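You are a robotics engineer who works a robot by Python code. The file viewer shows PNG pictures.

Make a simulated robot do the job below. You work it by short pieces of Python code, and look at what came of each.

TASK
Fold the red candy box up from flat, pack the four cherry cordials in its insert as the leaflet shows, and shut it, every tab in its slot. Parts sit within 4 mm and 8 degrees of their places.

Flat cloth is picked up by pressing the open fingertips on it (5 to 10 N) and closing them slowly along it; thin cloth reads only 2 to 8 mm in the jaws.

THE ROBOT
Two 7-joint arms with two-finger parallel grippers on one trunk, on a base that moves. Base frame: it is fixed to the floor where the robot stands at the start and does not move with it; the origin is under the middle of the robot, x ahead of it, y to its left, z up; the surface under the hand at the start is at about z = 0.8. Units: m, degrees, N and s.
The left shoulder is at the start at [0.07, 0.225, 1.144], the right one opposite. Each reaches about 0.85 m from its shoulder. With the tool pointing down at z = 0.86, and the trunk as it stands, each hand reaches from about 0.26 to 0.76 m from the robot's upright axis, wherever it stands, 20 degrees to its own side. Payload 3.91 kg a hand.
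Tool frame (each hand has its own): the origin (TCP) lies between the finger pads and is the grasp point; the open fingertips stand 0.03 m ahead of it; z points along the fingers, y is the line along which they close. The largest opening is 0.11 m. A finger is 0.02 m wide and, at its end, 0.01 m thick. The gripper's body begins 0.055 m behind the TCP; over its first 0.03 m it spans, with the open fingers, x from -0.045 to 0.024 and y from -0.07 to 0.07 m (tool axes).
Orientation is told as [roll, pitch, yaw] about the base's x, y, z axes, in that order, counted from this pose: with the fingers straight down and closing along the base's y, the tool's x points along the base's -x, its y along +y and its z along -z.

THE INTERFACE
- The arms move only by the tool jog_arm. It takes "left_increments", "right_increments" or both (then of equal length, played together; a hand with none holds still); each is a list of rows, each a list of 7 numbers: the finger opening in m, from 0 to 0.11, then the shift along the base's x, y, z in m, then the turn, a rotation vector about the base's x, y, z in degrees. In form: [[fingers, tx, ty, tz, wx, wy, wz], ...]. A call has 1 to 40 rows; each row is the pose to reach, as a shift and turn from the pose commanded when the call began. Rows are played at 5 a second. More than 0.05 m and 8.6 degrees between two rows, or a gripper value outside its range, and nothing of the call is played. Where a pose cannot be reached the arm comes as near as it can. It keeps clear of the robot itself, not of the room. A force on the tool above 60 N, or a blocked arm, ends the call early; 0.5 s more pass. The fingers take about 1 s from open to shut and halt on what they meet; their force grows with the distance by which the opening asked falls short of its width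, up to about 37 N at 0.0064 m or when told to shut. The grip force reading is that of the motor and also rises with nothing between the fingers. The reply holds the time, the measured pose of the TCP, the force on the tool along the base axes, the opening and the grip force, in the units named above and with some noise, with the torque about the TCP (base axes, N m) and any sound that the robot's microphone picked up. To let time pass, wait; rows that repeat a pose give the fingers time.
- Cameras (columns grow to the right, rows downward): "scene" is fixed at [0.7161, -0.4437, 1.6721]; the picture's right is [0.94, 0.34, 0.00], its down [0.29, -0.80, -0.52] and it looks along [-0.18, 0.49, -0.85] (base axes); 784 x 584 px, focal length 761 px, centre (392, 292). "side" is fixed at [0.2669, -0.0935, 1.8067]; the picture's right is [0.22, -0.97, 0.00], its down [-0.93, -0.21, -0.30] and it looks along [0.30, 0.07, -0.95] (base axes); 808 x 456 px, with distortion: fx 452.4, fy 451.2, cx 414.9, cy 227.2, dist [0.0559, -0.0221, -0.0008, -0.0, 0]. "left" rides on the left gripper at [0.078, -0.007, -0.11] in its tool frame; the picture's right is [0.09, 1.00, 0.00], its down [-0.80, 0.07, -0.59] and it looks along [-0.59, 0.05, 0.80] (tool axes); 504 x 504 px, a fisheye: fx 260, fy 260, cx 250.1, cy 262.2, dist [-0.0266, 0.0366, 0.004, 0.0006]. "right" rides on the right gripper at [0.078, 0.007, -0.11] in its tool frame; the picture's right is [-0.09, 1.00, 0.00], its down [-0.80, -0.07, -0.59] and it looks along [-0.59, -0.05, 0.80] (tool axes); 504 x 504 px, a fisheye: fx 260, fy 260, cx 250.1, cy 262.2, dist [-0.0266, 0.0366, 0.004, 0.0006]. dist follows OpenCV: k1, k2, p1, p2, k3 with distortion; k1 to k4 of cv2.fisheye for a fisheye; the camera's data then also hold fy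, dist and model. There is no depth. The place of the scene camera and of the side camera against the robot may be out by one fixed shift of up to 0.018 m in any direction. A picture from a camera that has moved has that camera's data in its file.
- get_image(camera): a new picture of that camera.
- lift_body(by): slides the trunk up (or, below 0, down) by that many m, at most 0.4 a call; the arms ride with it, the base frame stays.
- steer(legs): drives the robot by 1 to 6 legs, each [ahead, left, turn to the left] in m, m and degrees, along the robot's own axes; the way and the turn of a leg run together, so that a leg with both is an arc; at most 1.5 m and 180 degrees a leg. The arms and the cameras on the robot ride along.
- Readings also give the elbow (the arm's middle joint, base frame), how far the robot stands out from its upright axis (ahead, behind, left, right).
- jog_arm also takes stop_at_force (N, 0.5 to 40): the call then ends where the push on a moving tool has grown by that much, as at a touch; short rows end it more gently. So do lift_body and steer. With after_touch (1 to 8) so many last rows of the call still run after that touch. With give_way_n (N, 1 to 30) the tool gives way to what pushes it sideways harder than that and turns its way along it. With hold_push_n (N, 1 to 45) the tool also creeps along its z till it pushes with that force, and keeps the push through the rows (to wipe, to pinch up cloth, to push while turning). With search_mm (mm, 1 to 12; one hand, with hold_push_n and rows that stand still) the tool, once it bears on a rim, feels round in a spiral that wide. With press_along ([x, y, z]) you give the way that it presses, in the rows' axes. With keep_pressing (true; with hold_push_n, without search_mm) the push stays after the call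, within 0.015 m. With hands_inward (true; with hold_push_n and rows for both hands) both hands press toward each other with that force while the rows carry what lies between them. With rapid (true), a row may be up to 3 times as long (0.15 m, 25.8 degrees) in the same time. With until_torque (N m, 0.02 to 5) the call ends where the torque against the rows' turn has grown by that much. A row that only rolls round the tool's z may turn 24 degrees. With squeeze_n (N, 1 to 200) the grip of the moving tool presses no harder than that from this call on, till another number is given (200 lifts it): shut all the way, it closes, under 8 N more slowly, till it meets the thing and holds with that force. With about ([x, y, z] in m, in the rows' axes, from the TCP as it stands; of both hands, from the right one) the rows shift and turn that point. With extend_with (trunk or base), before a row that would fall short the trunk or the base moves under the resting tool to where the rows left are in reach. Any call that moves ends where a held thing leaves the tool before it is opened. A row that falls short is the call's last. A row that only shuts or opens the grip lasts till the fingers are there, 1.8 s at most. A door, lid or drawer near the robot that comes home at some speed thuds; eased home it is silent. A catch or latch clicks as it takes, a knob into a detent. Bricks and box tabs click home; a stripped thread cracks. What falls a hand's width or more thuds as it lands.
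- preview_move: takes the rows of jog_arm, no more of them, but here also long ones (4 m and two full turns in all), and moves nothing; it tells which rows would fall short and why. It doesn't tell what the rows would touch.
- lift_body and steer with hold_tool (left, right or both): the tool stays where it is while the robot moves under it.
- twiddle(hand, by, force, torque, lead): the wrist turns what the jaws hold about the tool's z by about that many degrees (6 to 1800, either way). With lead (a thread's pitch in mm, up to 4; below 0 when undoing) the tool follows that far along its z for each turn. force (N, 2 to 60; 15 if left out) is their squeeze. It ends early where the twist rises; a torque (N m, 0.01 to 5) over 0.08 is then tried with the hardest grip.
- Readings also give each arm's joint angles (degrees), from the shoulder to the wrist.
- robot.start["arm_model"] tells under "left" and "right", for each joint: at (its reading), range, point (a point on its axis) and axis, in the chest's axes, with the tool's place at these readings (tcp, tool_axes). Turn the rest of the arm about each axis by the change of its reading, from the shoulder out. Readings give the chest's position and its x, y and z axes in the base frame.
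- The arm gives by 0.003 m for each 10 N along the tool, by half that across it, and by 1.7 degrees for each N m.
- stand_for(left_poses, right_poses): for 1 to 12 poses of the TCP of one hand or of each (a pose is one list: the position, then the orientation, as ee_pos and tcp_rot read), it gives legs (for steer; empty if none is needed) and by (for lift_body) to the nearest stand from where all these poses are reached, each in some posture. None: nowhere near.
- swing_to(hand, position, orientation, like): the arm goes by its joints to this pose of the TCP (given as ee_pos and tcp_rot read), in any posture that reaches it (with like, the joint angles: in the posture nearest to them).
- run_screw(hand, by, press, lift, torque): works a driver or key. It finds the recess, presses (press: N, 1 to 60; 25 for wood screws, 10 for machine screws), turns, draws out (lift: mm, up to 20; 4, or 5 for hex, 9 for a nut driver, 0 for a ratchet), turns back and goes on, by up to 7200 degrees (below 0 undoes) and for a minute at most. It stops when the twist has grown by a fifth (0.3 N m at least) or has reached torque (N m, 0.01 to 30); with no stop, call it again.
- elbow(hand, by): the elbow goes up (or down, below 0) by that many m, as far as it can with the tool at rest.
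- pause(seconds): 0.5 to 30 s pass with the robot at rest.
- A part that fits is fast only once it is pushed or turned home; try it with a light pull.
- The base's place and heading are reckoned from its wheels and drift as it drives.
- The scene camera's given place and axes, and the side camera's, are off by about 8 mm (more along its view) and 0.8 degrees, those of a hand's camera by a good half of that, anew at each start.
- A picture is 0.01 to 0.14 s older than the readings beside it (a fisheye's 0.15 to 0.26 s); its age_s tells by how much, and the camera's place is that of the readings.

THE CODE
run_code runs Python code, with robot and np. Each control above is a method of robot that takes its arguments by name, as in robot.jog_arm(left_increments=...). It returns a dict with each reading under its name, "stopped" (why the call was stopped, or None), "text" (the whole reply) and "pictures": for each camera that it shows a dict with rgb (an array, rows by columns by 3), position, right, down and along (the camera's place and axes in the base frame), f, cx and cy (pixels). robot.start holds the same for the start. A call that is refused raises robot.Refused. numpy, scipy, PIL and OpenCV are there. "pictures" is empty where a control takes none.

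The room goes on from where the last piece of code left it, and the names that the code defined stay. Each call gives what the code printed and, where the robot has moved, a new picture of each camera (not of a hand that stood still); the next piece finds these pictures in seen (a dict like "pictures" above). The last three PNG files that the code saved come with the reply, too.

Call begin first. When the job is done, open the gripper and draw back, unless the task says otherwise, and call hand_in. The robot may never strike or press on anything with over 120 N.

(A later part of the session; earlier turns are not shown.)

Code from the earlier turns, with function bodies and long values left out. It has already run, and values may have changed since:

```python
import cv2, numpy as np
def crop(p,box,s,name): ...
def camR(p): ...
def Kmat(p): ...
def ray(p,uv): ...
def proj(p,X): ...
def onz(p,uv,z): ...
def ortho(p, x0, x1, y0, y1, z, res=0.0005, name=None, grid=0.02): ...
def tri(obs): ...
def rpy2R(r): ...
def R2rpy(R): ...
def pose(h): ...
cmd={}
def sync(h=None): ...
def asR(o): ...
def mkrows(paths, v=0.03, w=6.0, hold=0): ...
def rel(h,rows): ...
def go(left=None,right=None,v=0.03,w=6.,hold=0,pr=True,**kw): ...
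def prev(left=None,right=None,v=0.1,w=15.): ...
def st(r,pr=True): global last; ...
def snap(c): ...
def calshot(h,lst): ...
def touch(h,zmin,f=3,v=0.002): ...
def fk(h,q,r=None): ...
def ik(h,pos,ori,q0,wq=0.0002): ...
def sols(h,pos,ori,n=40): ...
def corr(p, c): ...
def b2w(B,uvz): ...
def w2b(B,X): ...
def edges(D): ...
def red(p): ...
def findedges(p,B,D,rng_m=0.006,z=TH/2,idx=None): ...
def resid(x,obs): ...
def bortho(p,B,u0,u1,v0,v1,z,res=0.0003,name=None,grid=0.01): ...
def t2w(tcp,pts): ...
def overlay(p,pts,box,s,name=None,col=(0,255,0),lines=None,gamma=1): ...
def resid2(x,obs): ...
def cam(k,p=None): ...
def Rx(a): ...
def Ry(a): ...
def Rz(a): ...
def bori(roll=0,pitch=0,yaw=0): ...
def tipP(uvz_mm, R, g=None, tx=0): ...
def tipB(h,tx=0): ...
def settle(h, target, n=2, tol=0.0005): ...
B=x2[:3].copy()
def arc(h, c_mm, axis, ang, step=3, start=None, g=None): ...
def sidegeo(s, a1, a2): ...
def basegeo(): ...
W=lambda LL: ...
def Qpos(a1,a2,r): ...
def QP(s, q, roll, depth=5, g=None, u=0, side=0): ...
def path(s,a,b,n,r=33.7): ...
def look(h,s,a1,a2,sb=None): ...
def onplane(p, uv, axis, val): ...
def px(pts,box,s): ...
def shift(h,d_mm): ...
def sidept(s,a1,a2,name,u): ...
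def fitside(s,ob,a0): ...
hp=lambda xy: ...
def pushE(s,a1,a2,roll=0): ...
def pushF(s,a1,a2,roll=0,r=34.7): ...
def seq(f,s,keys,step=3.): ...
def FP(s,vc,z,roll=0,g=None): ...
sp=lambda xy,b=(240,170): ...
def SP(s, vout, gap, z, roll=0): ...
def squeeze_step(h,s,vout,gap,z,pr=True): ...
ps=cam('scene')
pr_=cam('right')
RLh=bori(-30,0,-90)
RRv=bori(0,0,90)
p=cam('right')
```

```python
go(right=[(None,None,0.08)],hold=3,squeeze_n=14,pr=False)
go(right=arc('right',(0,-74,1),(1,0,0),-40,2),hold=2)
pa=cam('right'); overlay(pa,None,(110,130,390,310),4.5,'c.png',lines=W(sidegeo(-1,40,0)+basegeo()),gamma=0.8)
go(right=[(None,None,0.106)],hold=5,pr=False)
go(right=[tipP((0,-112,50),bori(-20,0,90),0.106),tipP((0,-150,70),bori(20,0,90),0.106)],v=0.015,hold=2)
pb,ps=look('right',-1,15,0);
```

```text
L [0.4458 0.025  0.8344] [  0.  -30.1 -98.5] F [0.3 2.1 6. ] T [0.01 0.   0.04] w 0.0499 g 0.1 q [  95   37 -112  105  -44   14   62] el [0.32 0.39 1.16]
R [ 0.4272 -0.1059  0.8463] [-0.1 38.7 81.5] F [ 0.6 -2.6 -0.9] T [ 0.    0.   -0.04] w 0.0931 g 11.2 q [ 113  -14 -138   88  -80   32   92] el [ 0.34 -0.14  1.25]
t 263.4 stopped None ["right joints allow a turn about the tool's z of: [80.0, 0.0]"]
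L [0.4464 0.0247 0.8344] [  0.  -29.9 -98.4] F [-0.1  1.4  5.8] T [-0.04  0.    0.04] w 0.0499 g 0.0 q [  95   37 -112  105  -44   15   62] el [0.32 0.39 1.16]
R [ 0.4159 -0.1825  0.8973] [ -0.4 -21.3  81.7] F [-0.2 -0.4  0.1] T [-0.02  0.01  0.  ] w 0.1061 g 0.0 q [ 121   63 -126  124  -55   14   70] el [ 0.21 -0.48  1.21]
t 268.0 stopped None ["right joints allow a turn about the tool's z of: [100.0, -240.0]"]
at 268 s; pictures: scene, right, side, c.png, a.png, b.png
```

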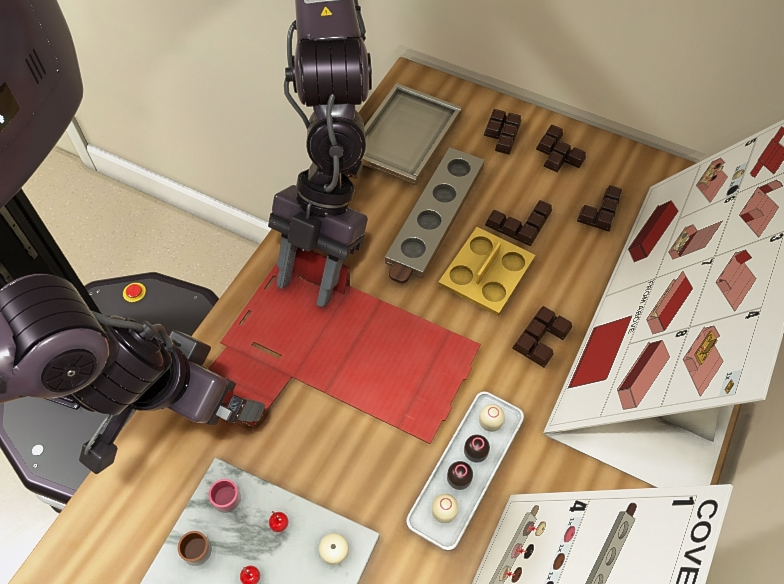

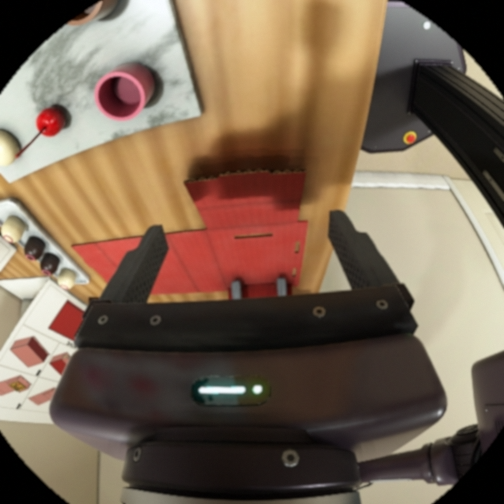

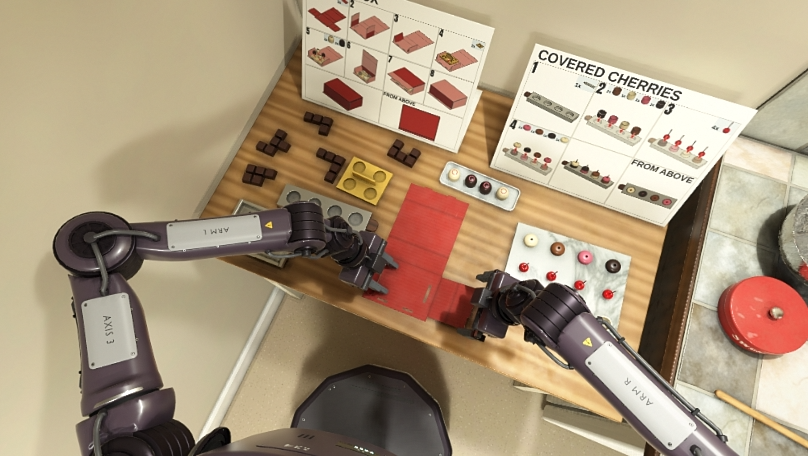

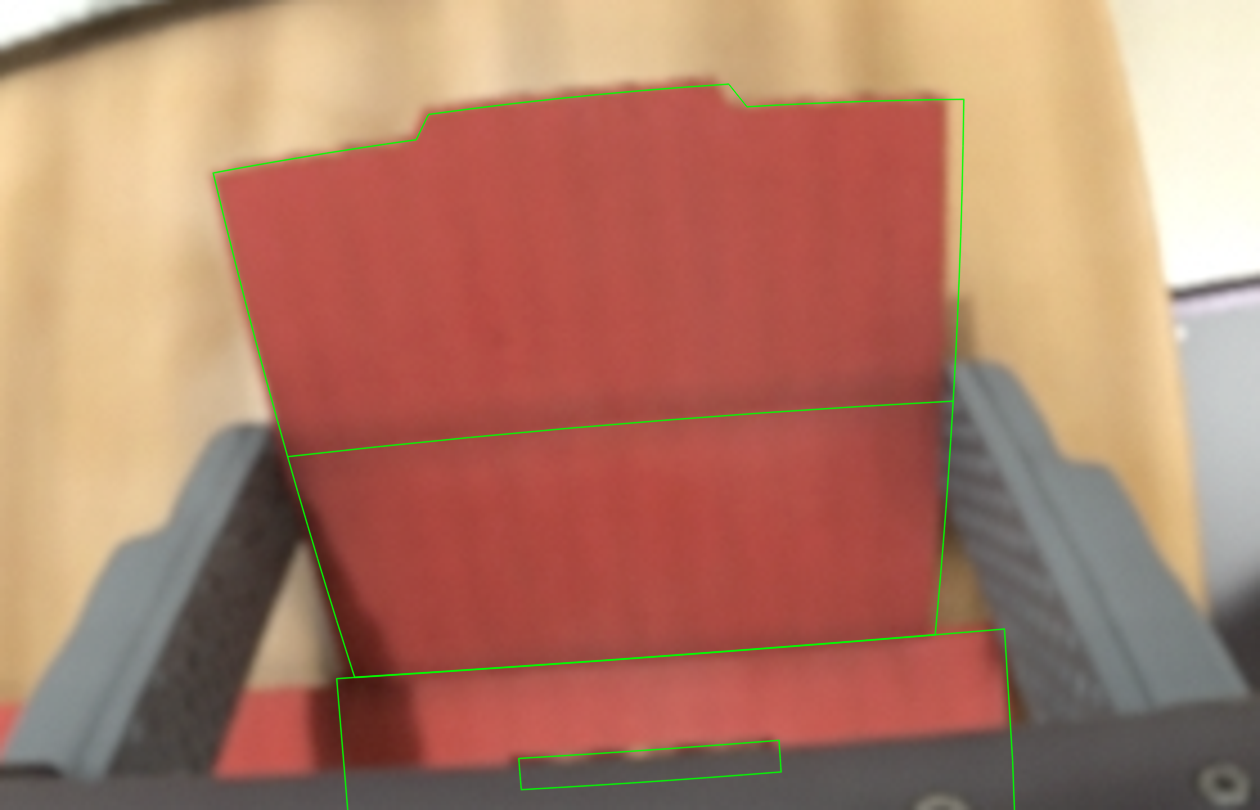

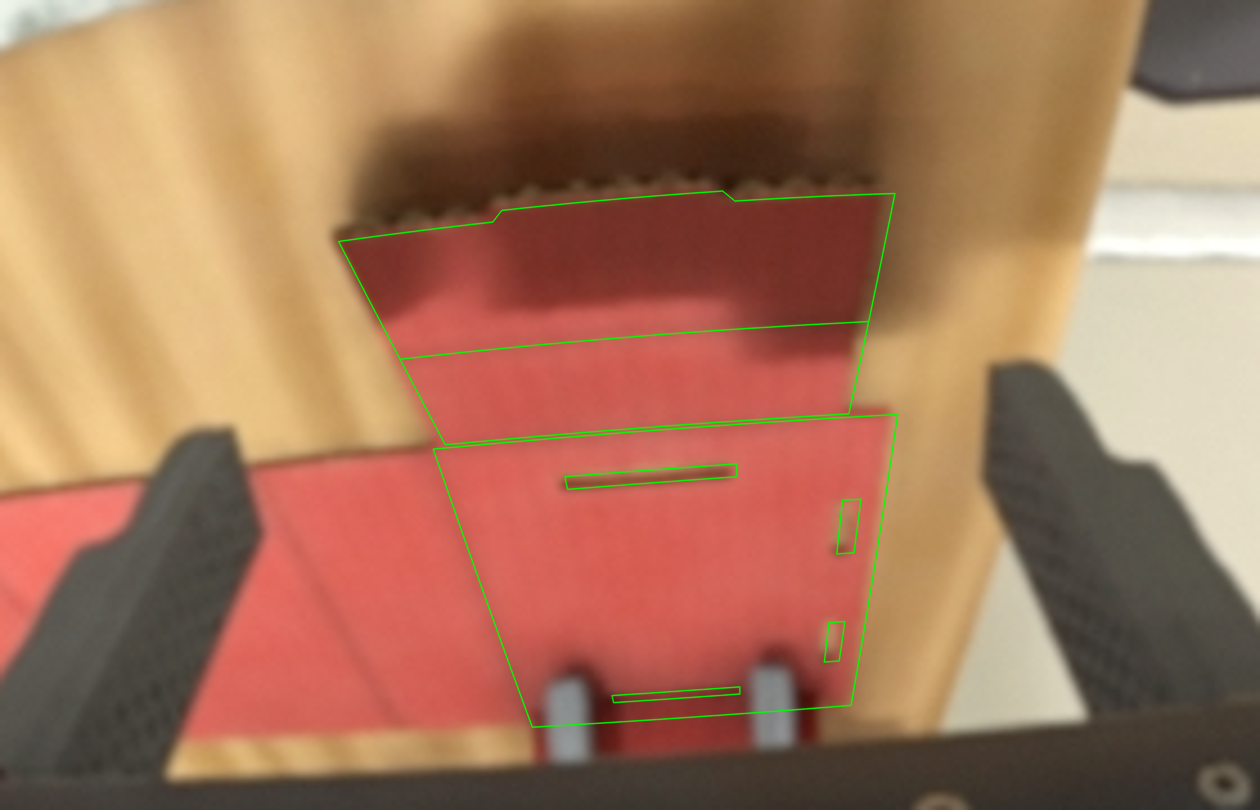

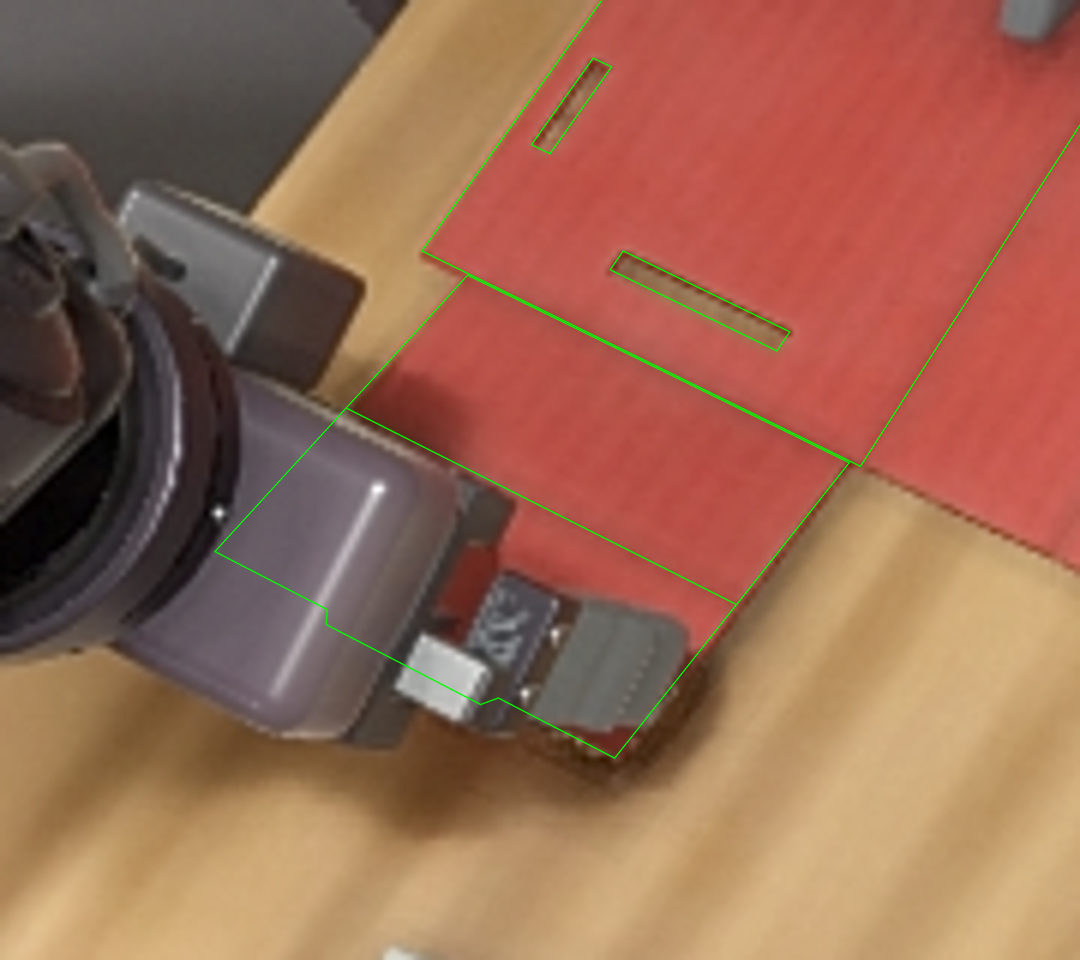

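```python
sync('right'); U=0.5
q=Qpos(14.5,0,34)
go(right=[QP(-1,q+[0,25],-20,5,0.104,u=U)],v=0.015,hold=1,pr=False); print(tipB('right'),w2b(B,cmd['right'][0]+cmd['right'][1]@[0,0,0.03])*1000)
go(right=[QP(-1,q,-20,5,0.104,u=U)],v=0.005,hold=2,pr=False); print(tipB('right'),w2b(B,cmd['right'][0]+cmd['right'][1]@[0,0,0.03])*1000)
pa=cam('right'); overlay(pa,None,(110,130,390,310),4.5,'c.png',lines=W(sidegeo(-1,14.5,0)+basegeo()),gamma=0.8)
go(right=[(None,None,0.08)],hold=6,squeeze_n=20)
go(right=path(-1,(14.5,0,-20),(22,22.5,10),15,34),hold=2)
pb,ps=look('right',-1,22,22.5);
```

```text
[   0.9 -147.1   41.5] [[   0.5    -145.8691   40.3304]]
[   0.1 -146.2   15.3] [[   0.5    -145.8691   15.3304]]
L [0.4465 0.0246 0.8344] [ -0.1 -30.  -98.3] F [-0.1  1.2  5.8] T [-0.02 -0.03  0.03] w 0.0499 g 0.1 q [  96   37 -112  105  -44   15   62] el [0.32 0.39 1.16]
R [ 0.4167 -0.1782  0.8448] [  0.3 -20.   81.3] F [-0.7 -0.9  0.3] T [-0.06  0.01  0.  ] w 0.0927 g 17.2 q [ 109   60 -124  120  -52    8   67] el [ 0.23 -0.47  1.19]
t 273.8 stopped None ["right joints allow a turn about the tool's z of: [110.0, -240.0]"]
L [0.4466 0.0246 0.8344] [  0.  -30.1 -98.5] F [-0.3  1.   6.3] T [ 0.04 -0.03  0.08] w 0.0499 g 0.0 q [  95   37 -112  105  -44   14   62] el [0.32 0.39 1.16]
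R [ 0.4201 -0.1546  0.8669] [ 0.2  9.8 81.5] F [-0.2 -1.9  2.3] T [ 0.06 -0.04 -0.03] w 0.0927 g 17.3 q [ 114   28 -122  112  -74   12   88] el [ 0.32 -0.35  1.24]
t 277.3 stopped None ["right joints allow a turn about the tool's z of: [80.0, -270.0]"]
at 277 s; pictures: scene, right, side, c.png, a.png, b.png
```

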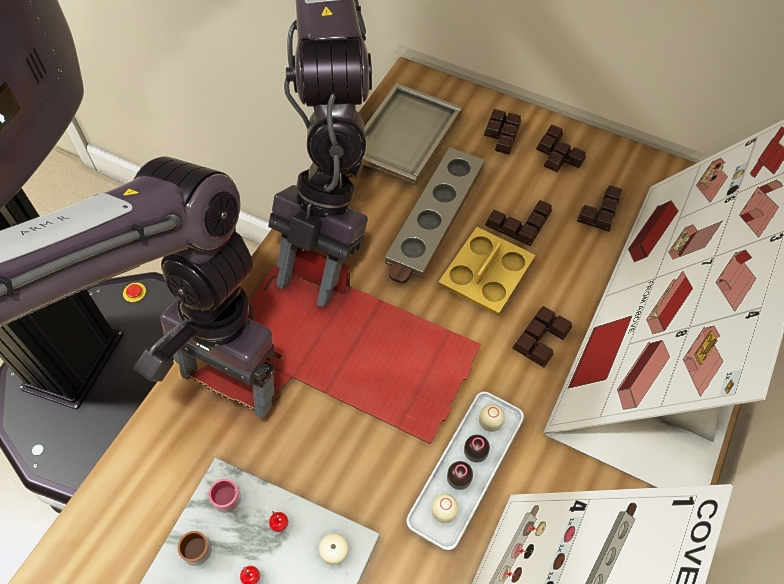

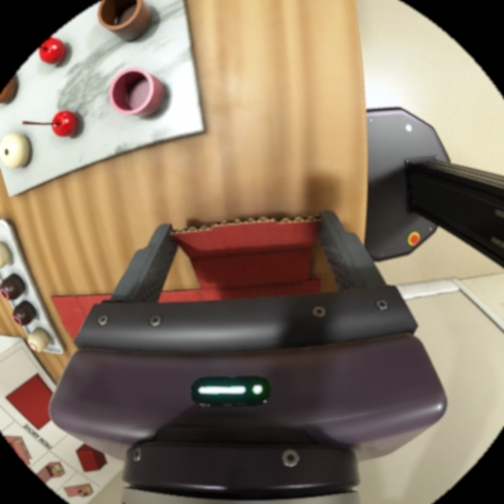

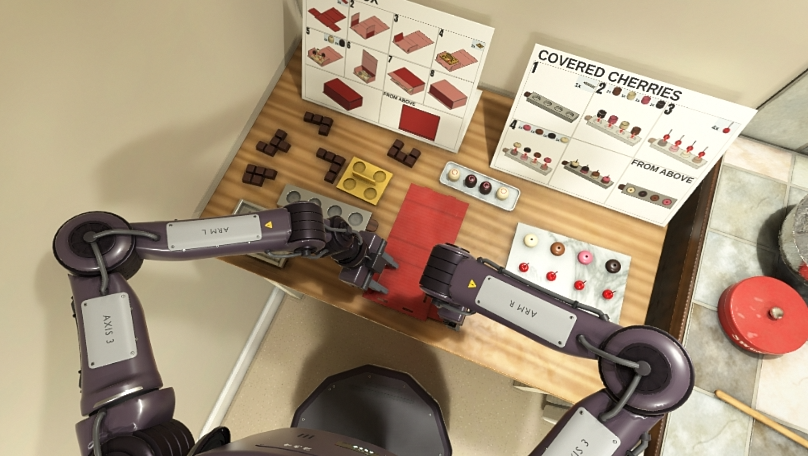

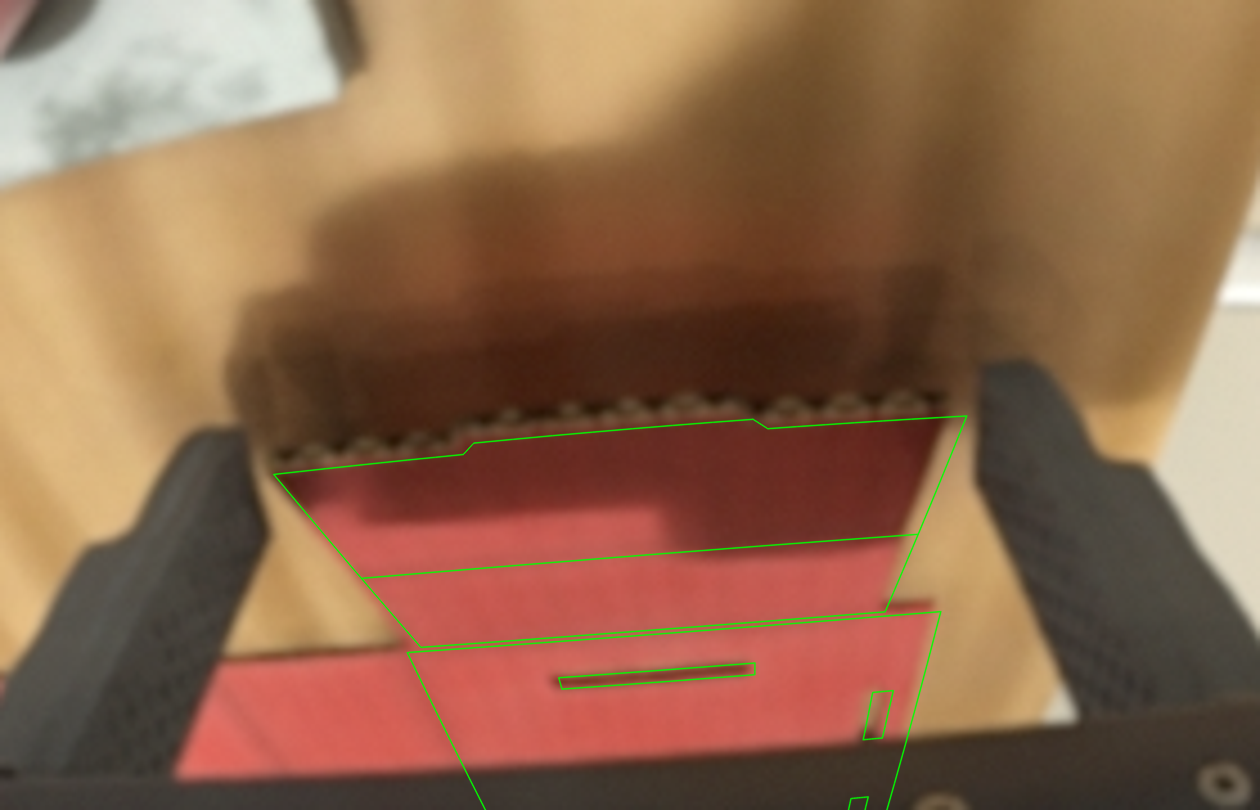

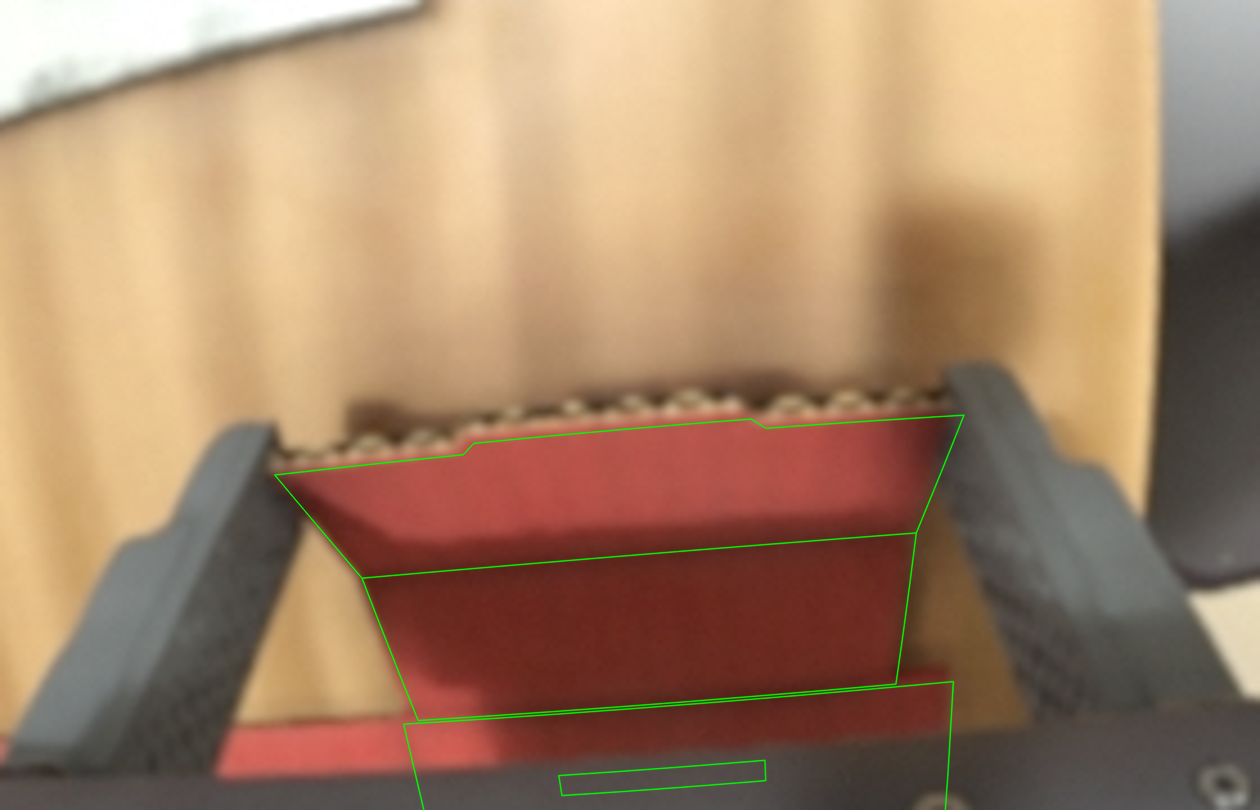

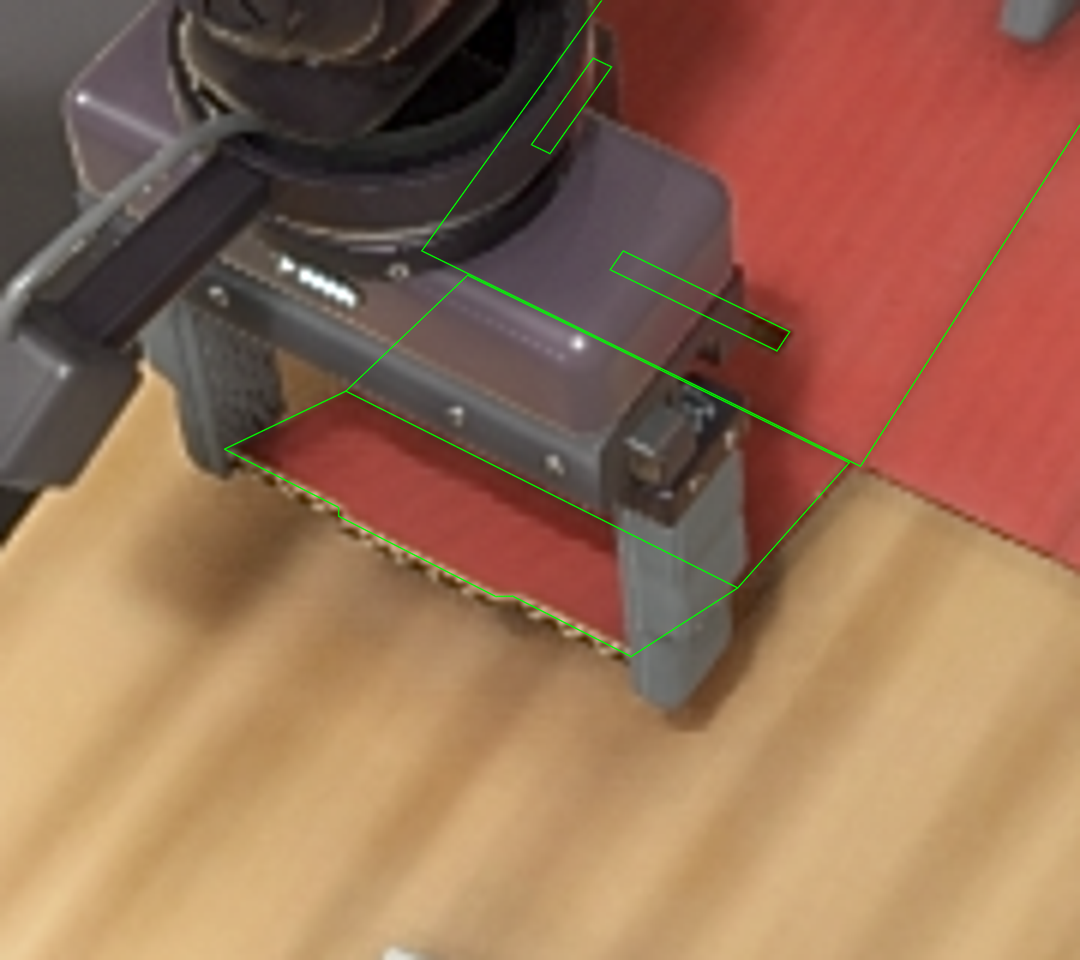

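```python
go(right=path(-1,(22,22.5,10),(14,52.5,32),11,34),hold=2)
go(right=[(None,None,0.085)],hold=3,squeeze_n=14,pr=False)
go(right=path(-1,(14,52.5,32),(45,62,30),16,34),hold=2)
pa=cam('right'); overlay(pa,None,(110,130,390,310),4.5,'c.png',lines=W(sidegeo(-1,45,62)+basegeo()),gamma=0.8)
prev(right=path(-1,(45,62,30),(70,75,24),4,34)+path(-1,(70,75,24),(92,112,12),5,34))
pb,ps=look('right',-1,45,62);
```

```text
L [0.4466 0.025  0.8344] [  0.  -30.1 -98.5] F [ 0.5 -0.   5.2] T [ 0.   -0.01  0.06] w 0.0499 g 0.2 q [  95   37 -112  105  -44   15   62] el [0.32 0.39 1.16]
R [ 0.423  -0.1355  0.8648] [ 0.  32.  81.3] F [-2.1 -1.7  3. ] T [-0.06 -0.18  0.1 ] w 0.0927 g 17.0 q [ 120   -3 -136  100  -74   29   94] el [ 0.34 -0.2   1.28]
t 280.0 stopped None ["right joints allow a turn about the tool's z of: [80.0, -270.0]"]
L [0.4472 0.0252 0.835 ] [  0.  -29.8 -98.5] F [1.1 3.1 6.2] T [ 0.07 -0.01 -0.03] w 0.0499 g 0.1 q [  96   37 -112  105  -44   14   62] el [0.32 0.39 1.16]
R [ 0.4285 -0.105   0.8863] [ 0.1 30.8 81.1] F [-1.8 -5.9  4.4] T [-0.26  0.04 -0.12] w 0.0929 g 14.8 q [ 121   -6 -133   96  -76   33   93] el [ 0.33 -0.18  1.29]
t 284.7 stopped None ["right joints allow a turn about the tool's z of: [80.0, -110.0]"]
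every row is in reach
at 285 s; pictures: scene, right, side, c.png, a.png, b.png
```

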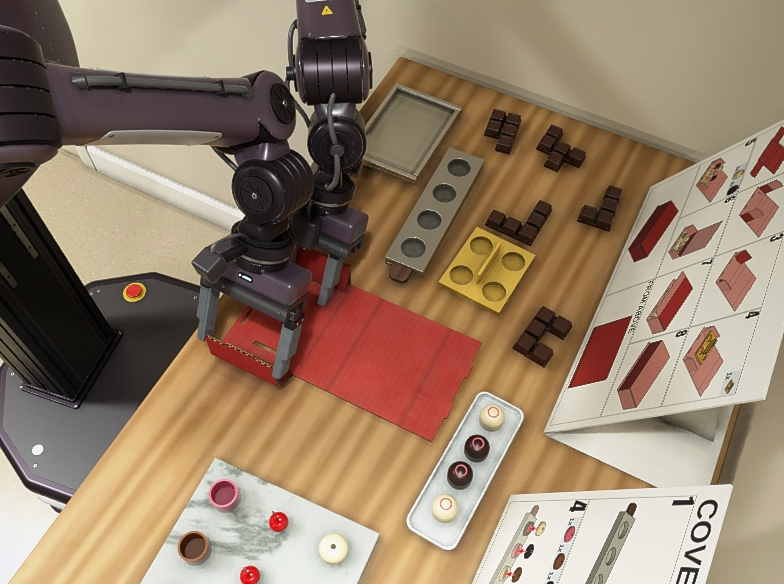

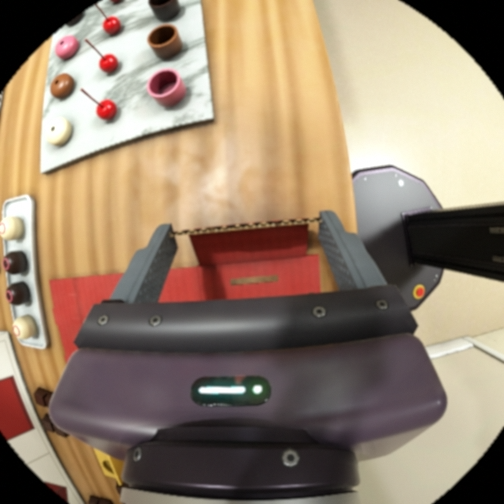

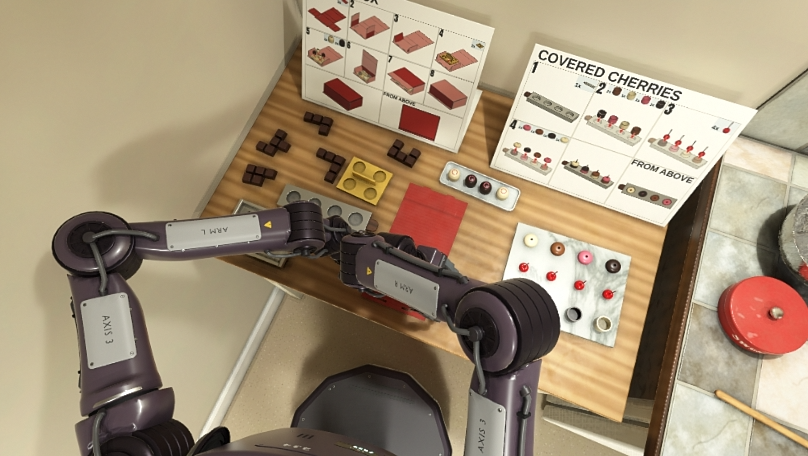

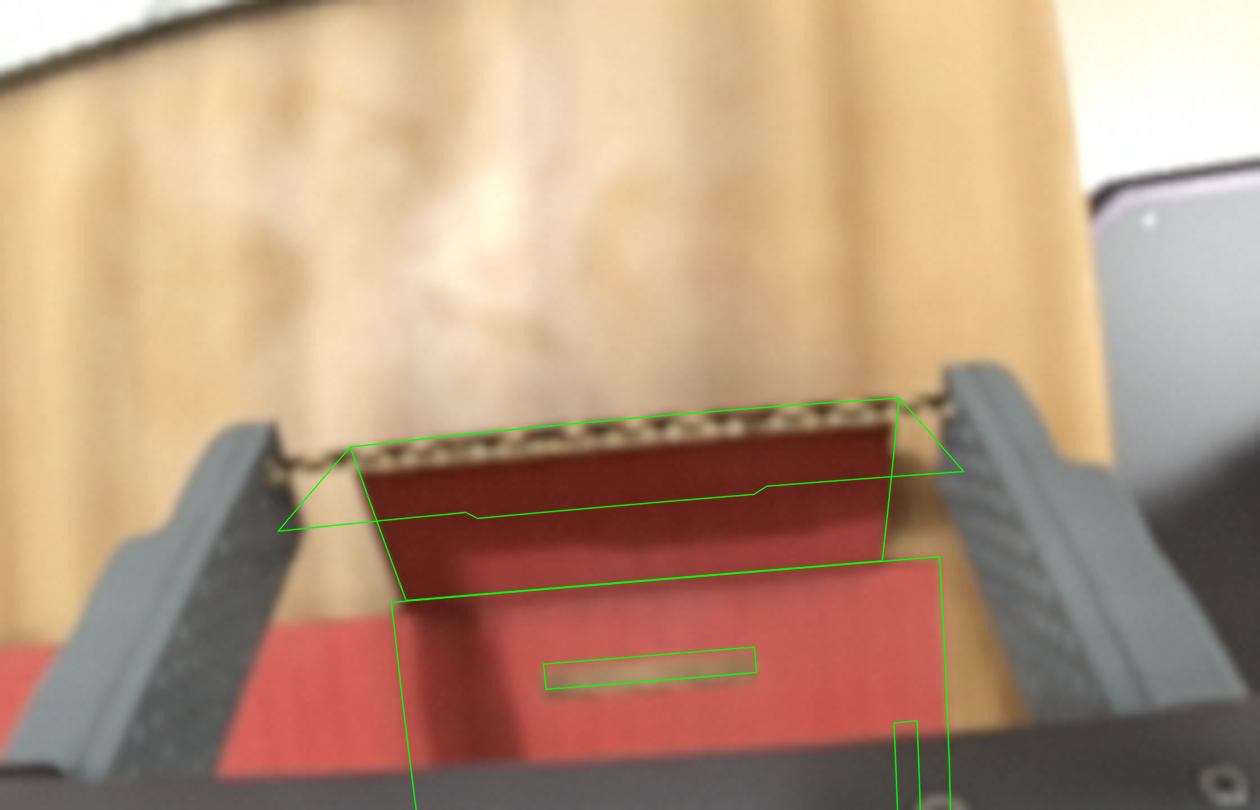

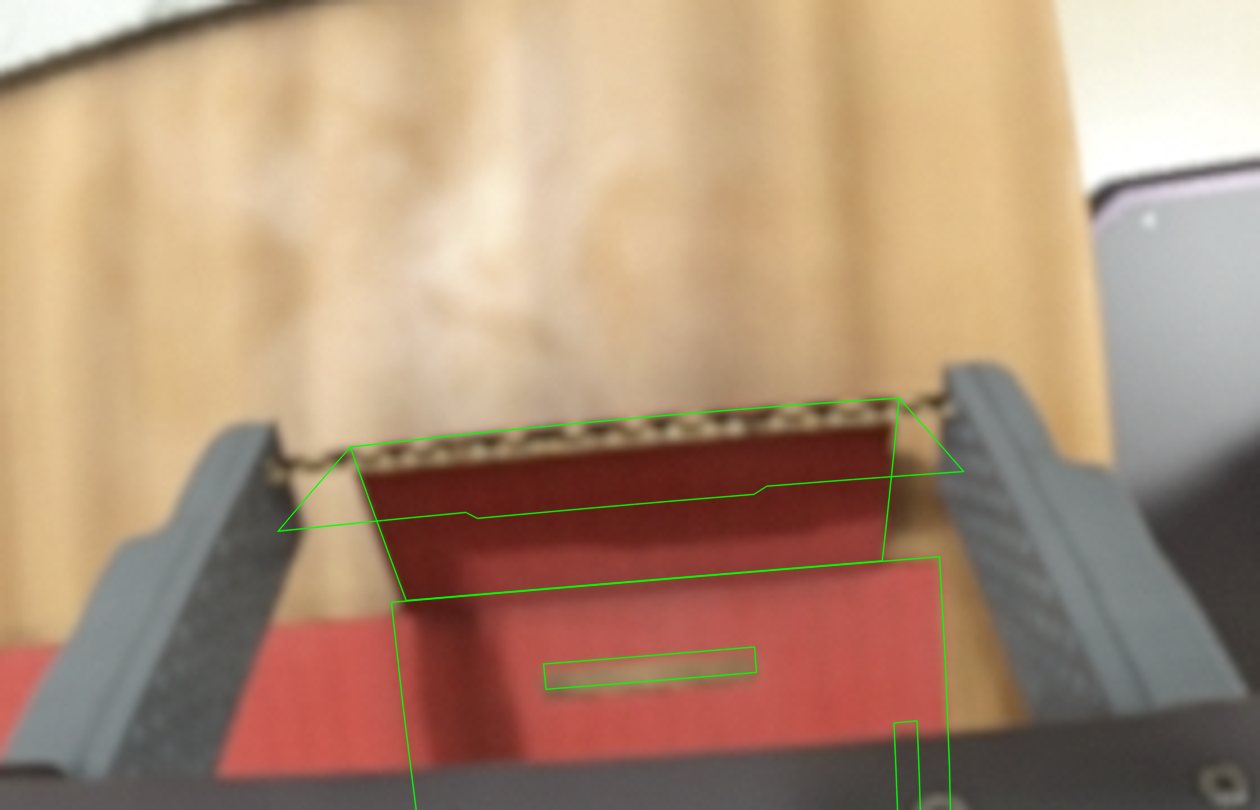

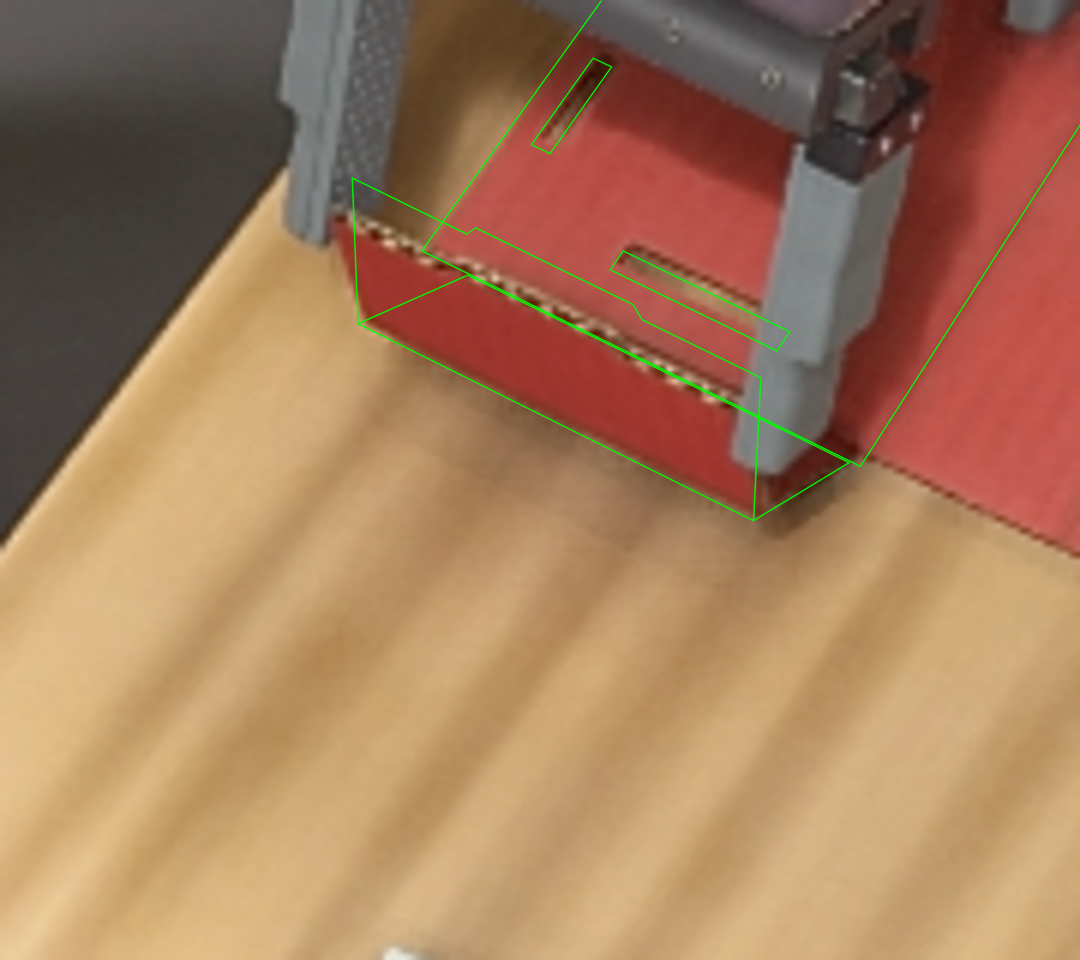

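```python
go(right=path(-1,(45,62,30),(70,80,24),18,34),hold=2)
pa=cam('right'); overlay(pa,None,(110,130,390,310),4.5,'c.png',lines=W(sidegeo(-1,65,70)+basegeo()),gamma=0.8)
go(right=path(-1,(70,80,24),(94,110,12),20,34),hold=2)
pb,ps=look('right',-1,78,102);
```

```text
L [0.4471 0.0252 0.835 ] [  0.  -29.9 -98.5] F [1.5 2.8 6.2] T [ 0.07 -0.03  0.02] w 0.0501 g 0.1 q [  96   37 -112  105  -44   15   62] el [0.32 0.39 1.16]
R [ 0.433  -0.0722  0.8831] [-0.1 24.7 81. ] F [-1.6 -2.9  5.1] T [-0.3  -0.07 -0.02] w 0.093 g 15.0 q [ 121   -5 -130   95  -73   32   95] el [ 0.33 -0.18  1.29]
t 288.8 stopped None ["right joints allow a turn about the tool's z of: [80.0, -110.0]"]
L [0.4471 0.025  0.835 ] [  0.  -29.9 -98.5] F [1.1 2.3 5.9] T [0.05 0.   0.01] w 0.0501 g 0.0 q [  96   37 -112  105  -44   15   62] el [0.32 0.39 1.16]
R [ 0.4348 -0.0569  0.856 ] [-0.1 12.5 81.2] F [-1.3 -1.6  4.4] T [-0.21 -0.19  0.  ] w 0.0929 g 15.1 q [ 117    4 -128  100  -64   23   98] el [ 0.35 -0.23  1.27]
t 293.3 stopped None ["right joints allow a turn about the tool's z of: [80.0, -170.0]"]
at 293 s; pictures: scene, right, side, c.png, a.png, b.png
```

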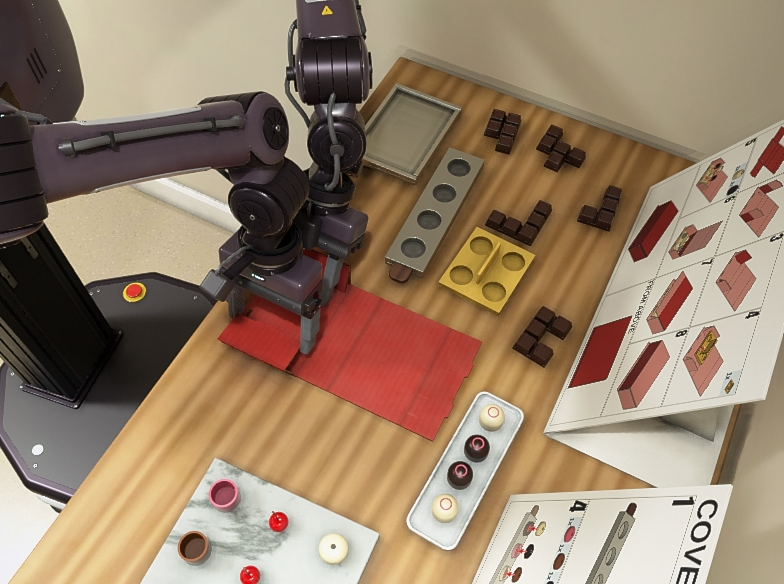

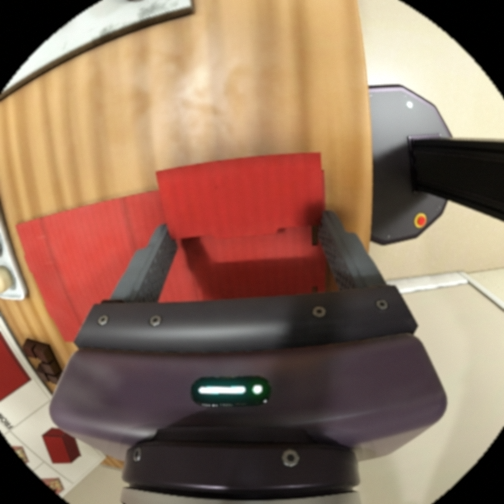

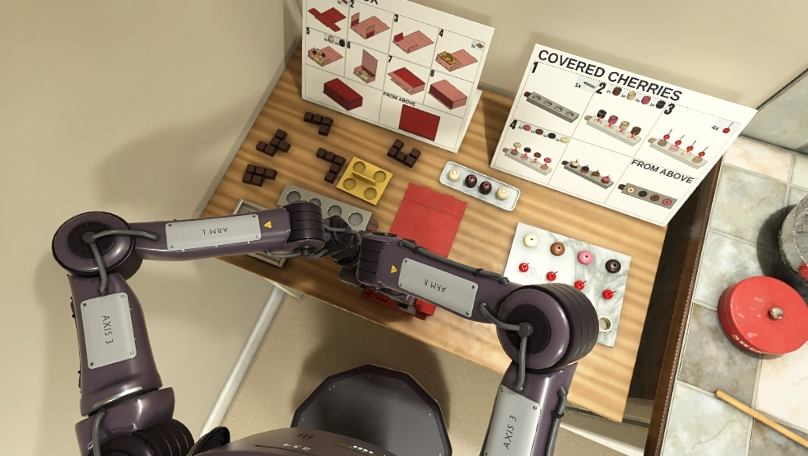

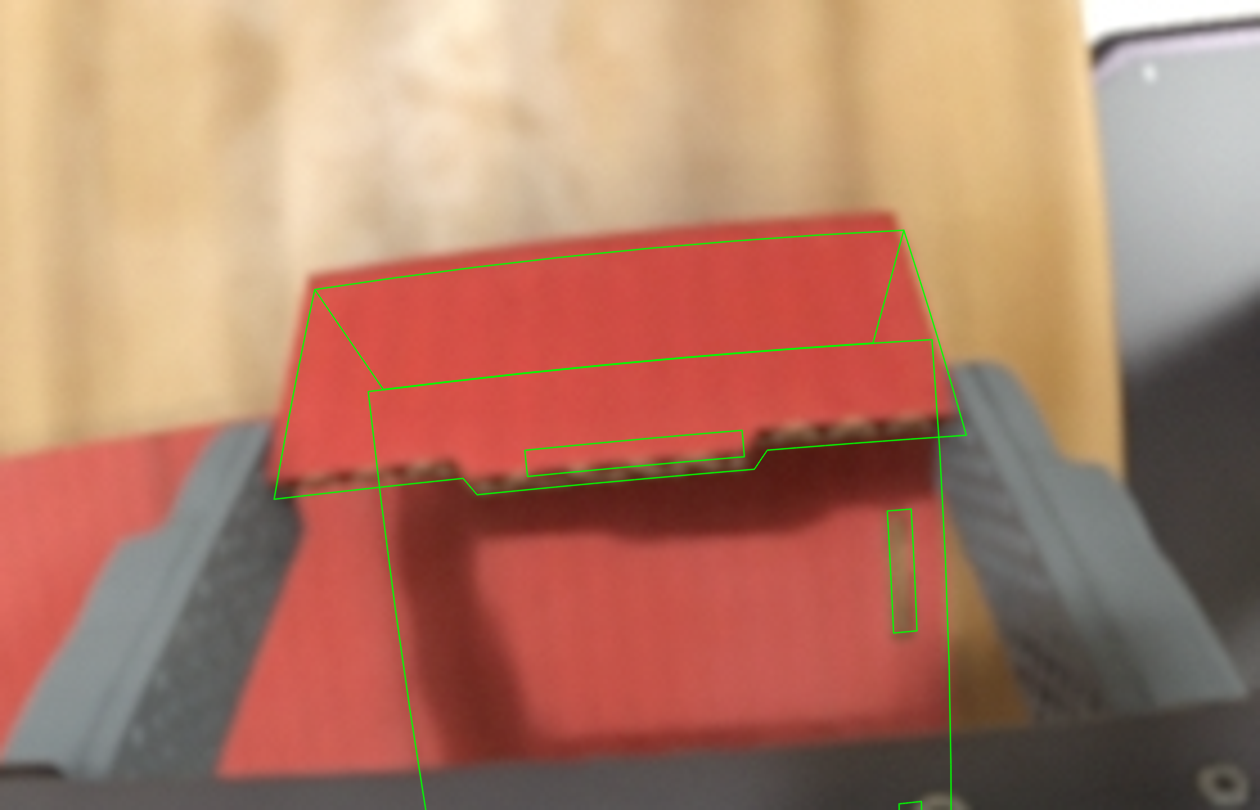

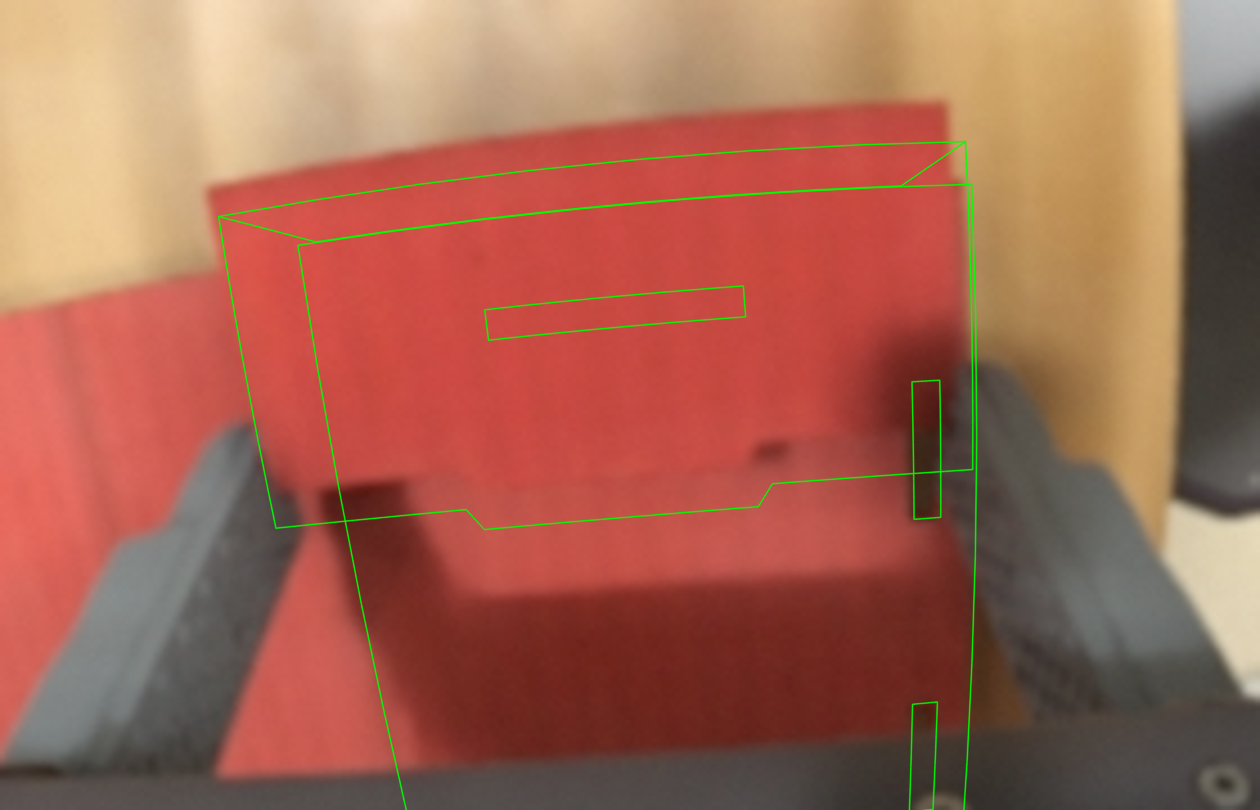

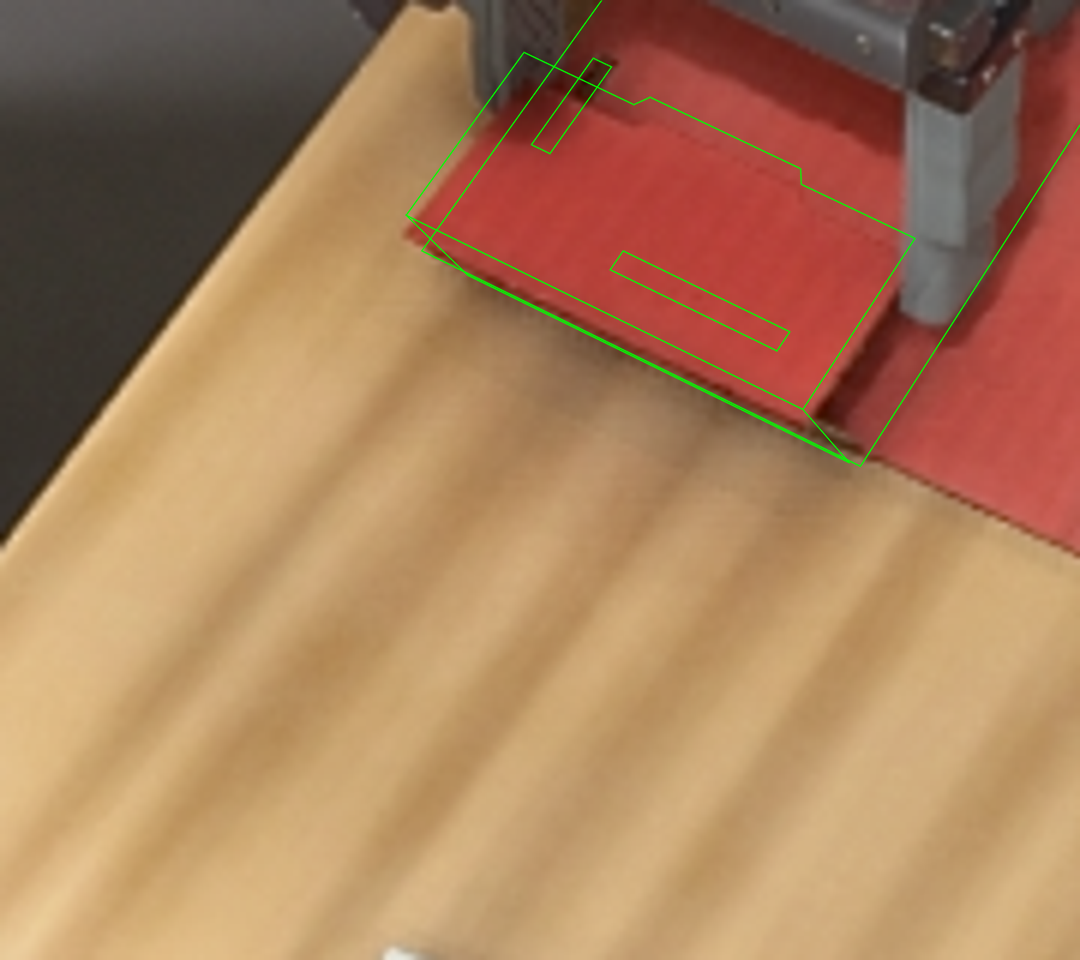

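```python
go(right=[shift('right',(0,-5,9))],v=0.002,hold=0,pr=False)
go(right=[(None,None,0.108)],hold=5,pr=False,squeeze_n=200)
go(right=[tipP((0,-62,95),bori(-5,0,90),0.108)],v=0.015,hold=0,pr=False)
go(right=[FP(-1,124,95,0,0.05),FP(-1,124,31,0,0.05)],v=0.012,hold=2,pr=False)
pa=cam('right'); overlay(pa,None,(110,130,390,310),4.5,'c.png',lines=W(sidegeo(-1,46,84)+basegeo()),gamma=0.8)
go(right=[FP(-1,70,31)],v=0.003,hold=3)
go(right=[FP(-1,92,32),FP(-1,92,85)],v=0.006,hold=0,pr=False)
go(right=[SP(-1,82,33,85)],v=0.015,hold=3)
pb=cam('right'); overlay(pb,None,(130,110,370,290),5,'a.png',lines=W(sidegeo(-1,83,84)+basegeo()),gamma=0.8)
ps=cam('scene'); overlay(ps,None,(190,270,370,430),6,'b.png',lines=W(sidegeo(-1,83,84)+basegeo()),gamma=0.8);
```

```text
L [0.4463 0.0249 0.8349] [  0.1 -30.  -98.5] F [0.1 1.8 6.2] T [ 0.   -0.01 -0.01] w 0.0501 g 0.0 q [  95   37 -112  105  -44   14   62] el [0.32 0.39 1.16]
R [ 0.4302 -0.0935  0.8603] [ 0.5  0.1 81.6] F [-0.3 -2.6  1.2] T [-0.07  0.05  0.07] w 0.0505 g 0.1 q [ 114   25 -122  110  -63   13   91] el [ 0.33 -0.33  1.25]
t 306.0 stopped None ["right joints allow a turn about the tool's z of: [80.0, -270.0]"]
L [0.4463 0.0249 0.8349] [  0.1 -30.  -98.5] F [0.5 1.  6. ] T [ 0.   -0.03  0.  ] w 0.0501 g 0.0 q [  95   37 -112  105  -44   15   62] el [0.32 0.39 1.16]
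R [ 0.4303 -0.089   0.9156] [  0.5   0.  171.7] F [-0.4  0.1  0.2] T [-0.01 -0.02 -0.03] w 0.0334 g 0.0 q [ 128   21 -127  113  -57   24    6] el [ 0.3  -0.32  1.31]
t 312.6 stopped None ["right joints allow a turn about the tool's z of: [170.0, -180.0]"]
at 313 s; pictures: scene, right, side, c.png, a.png, b.png
```

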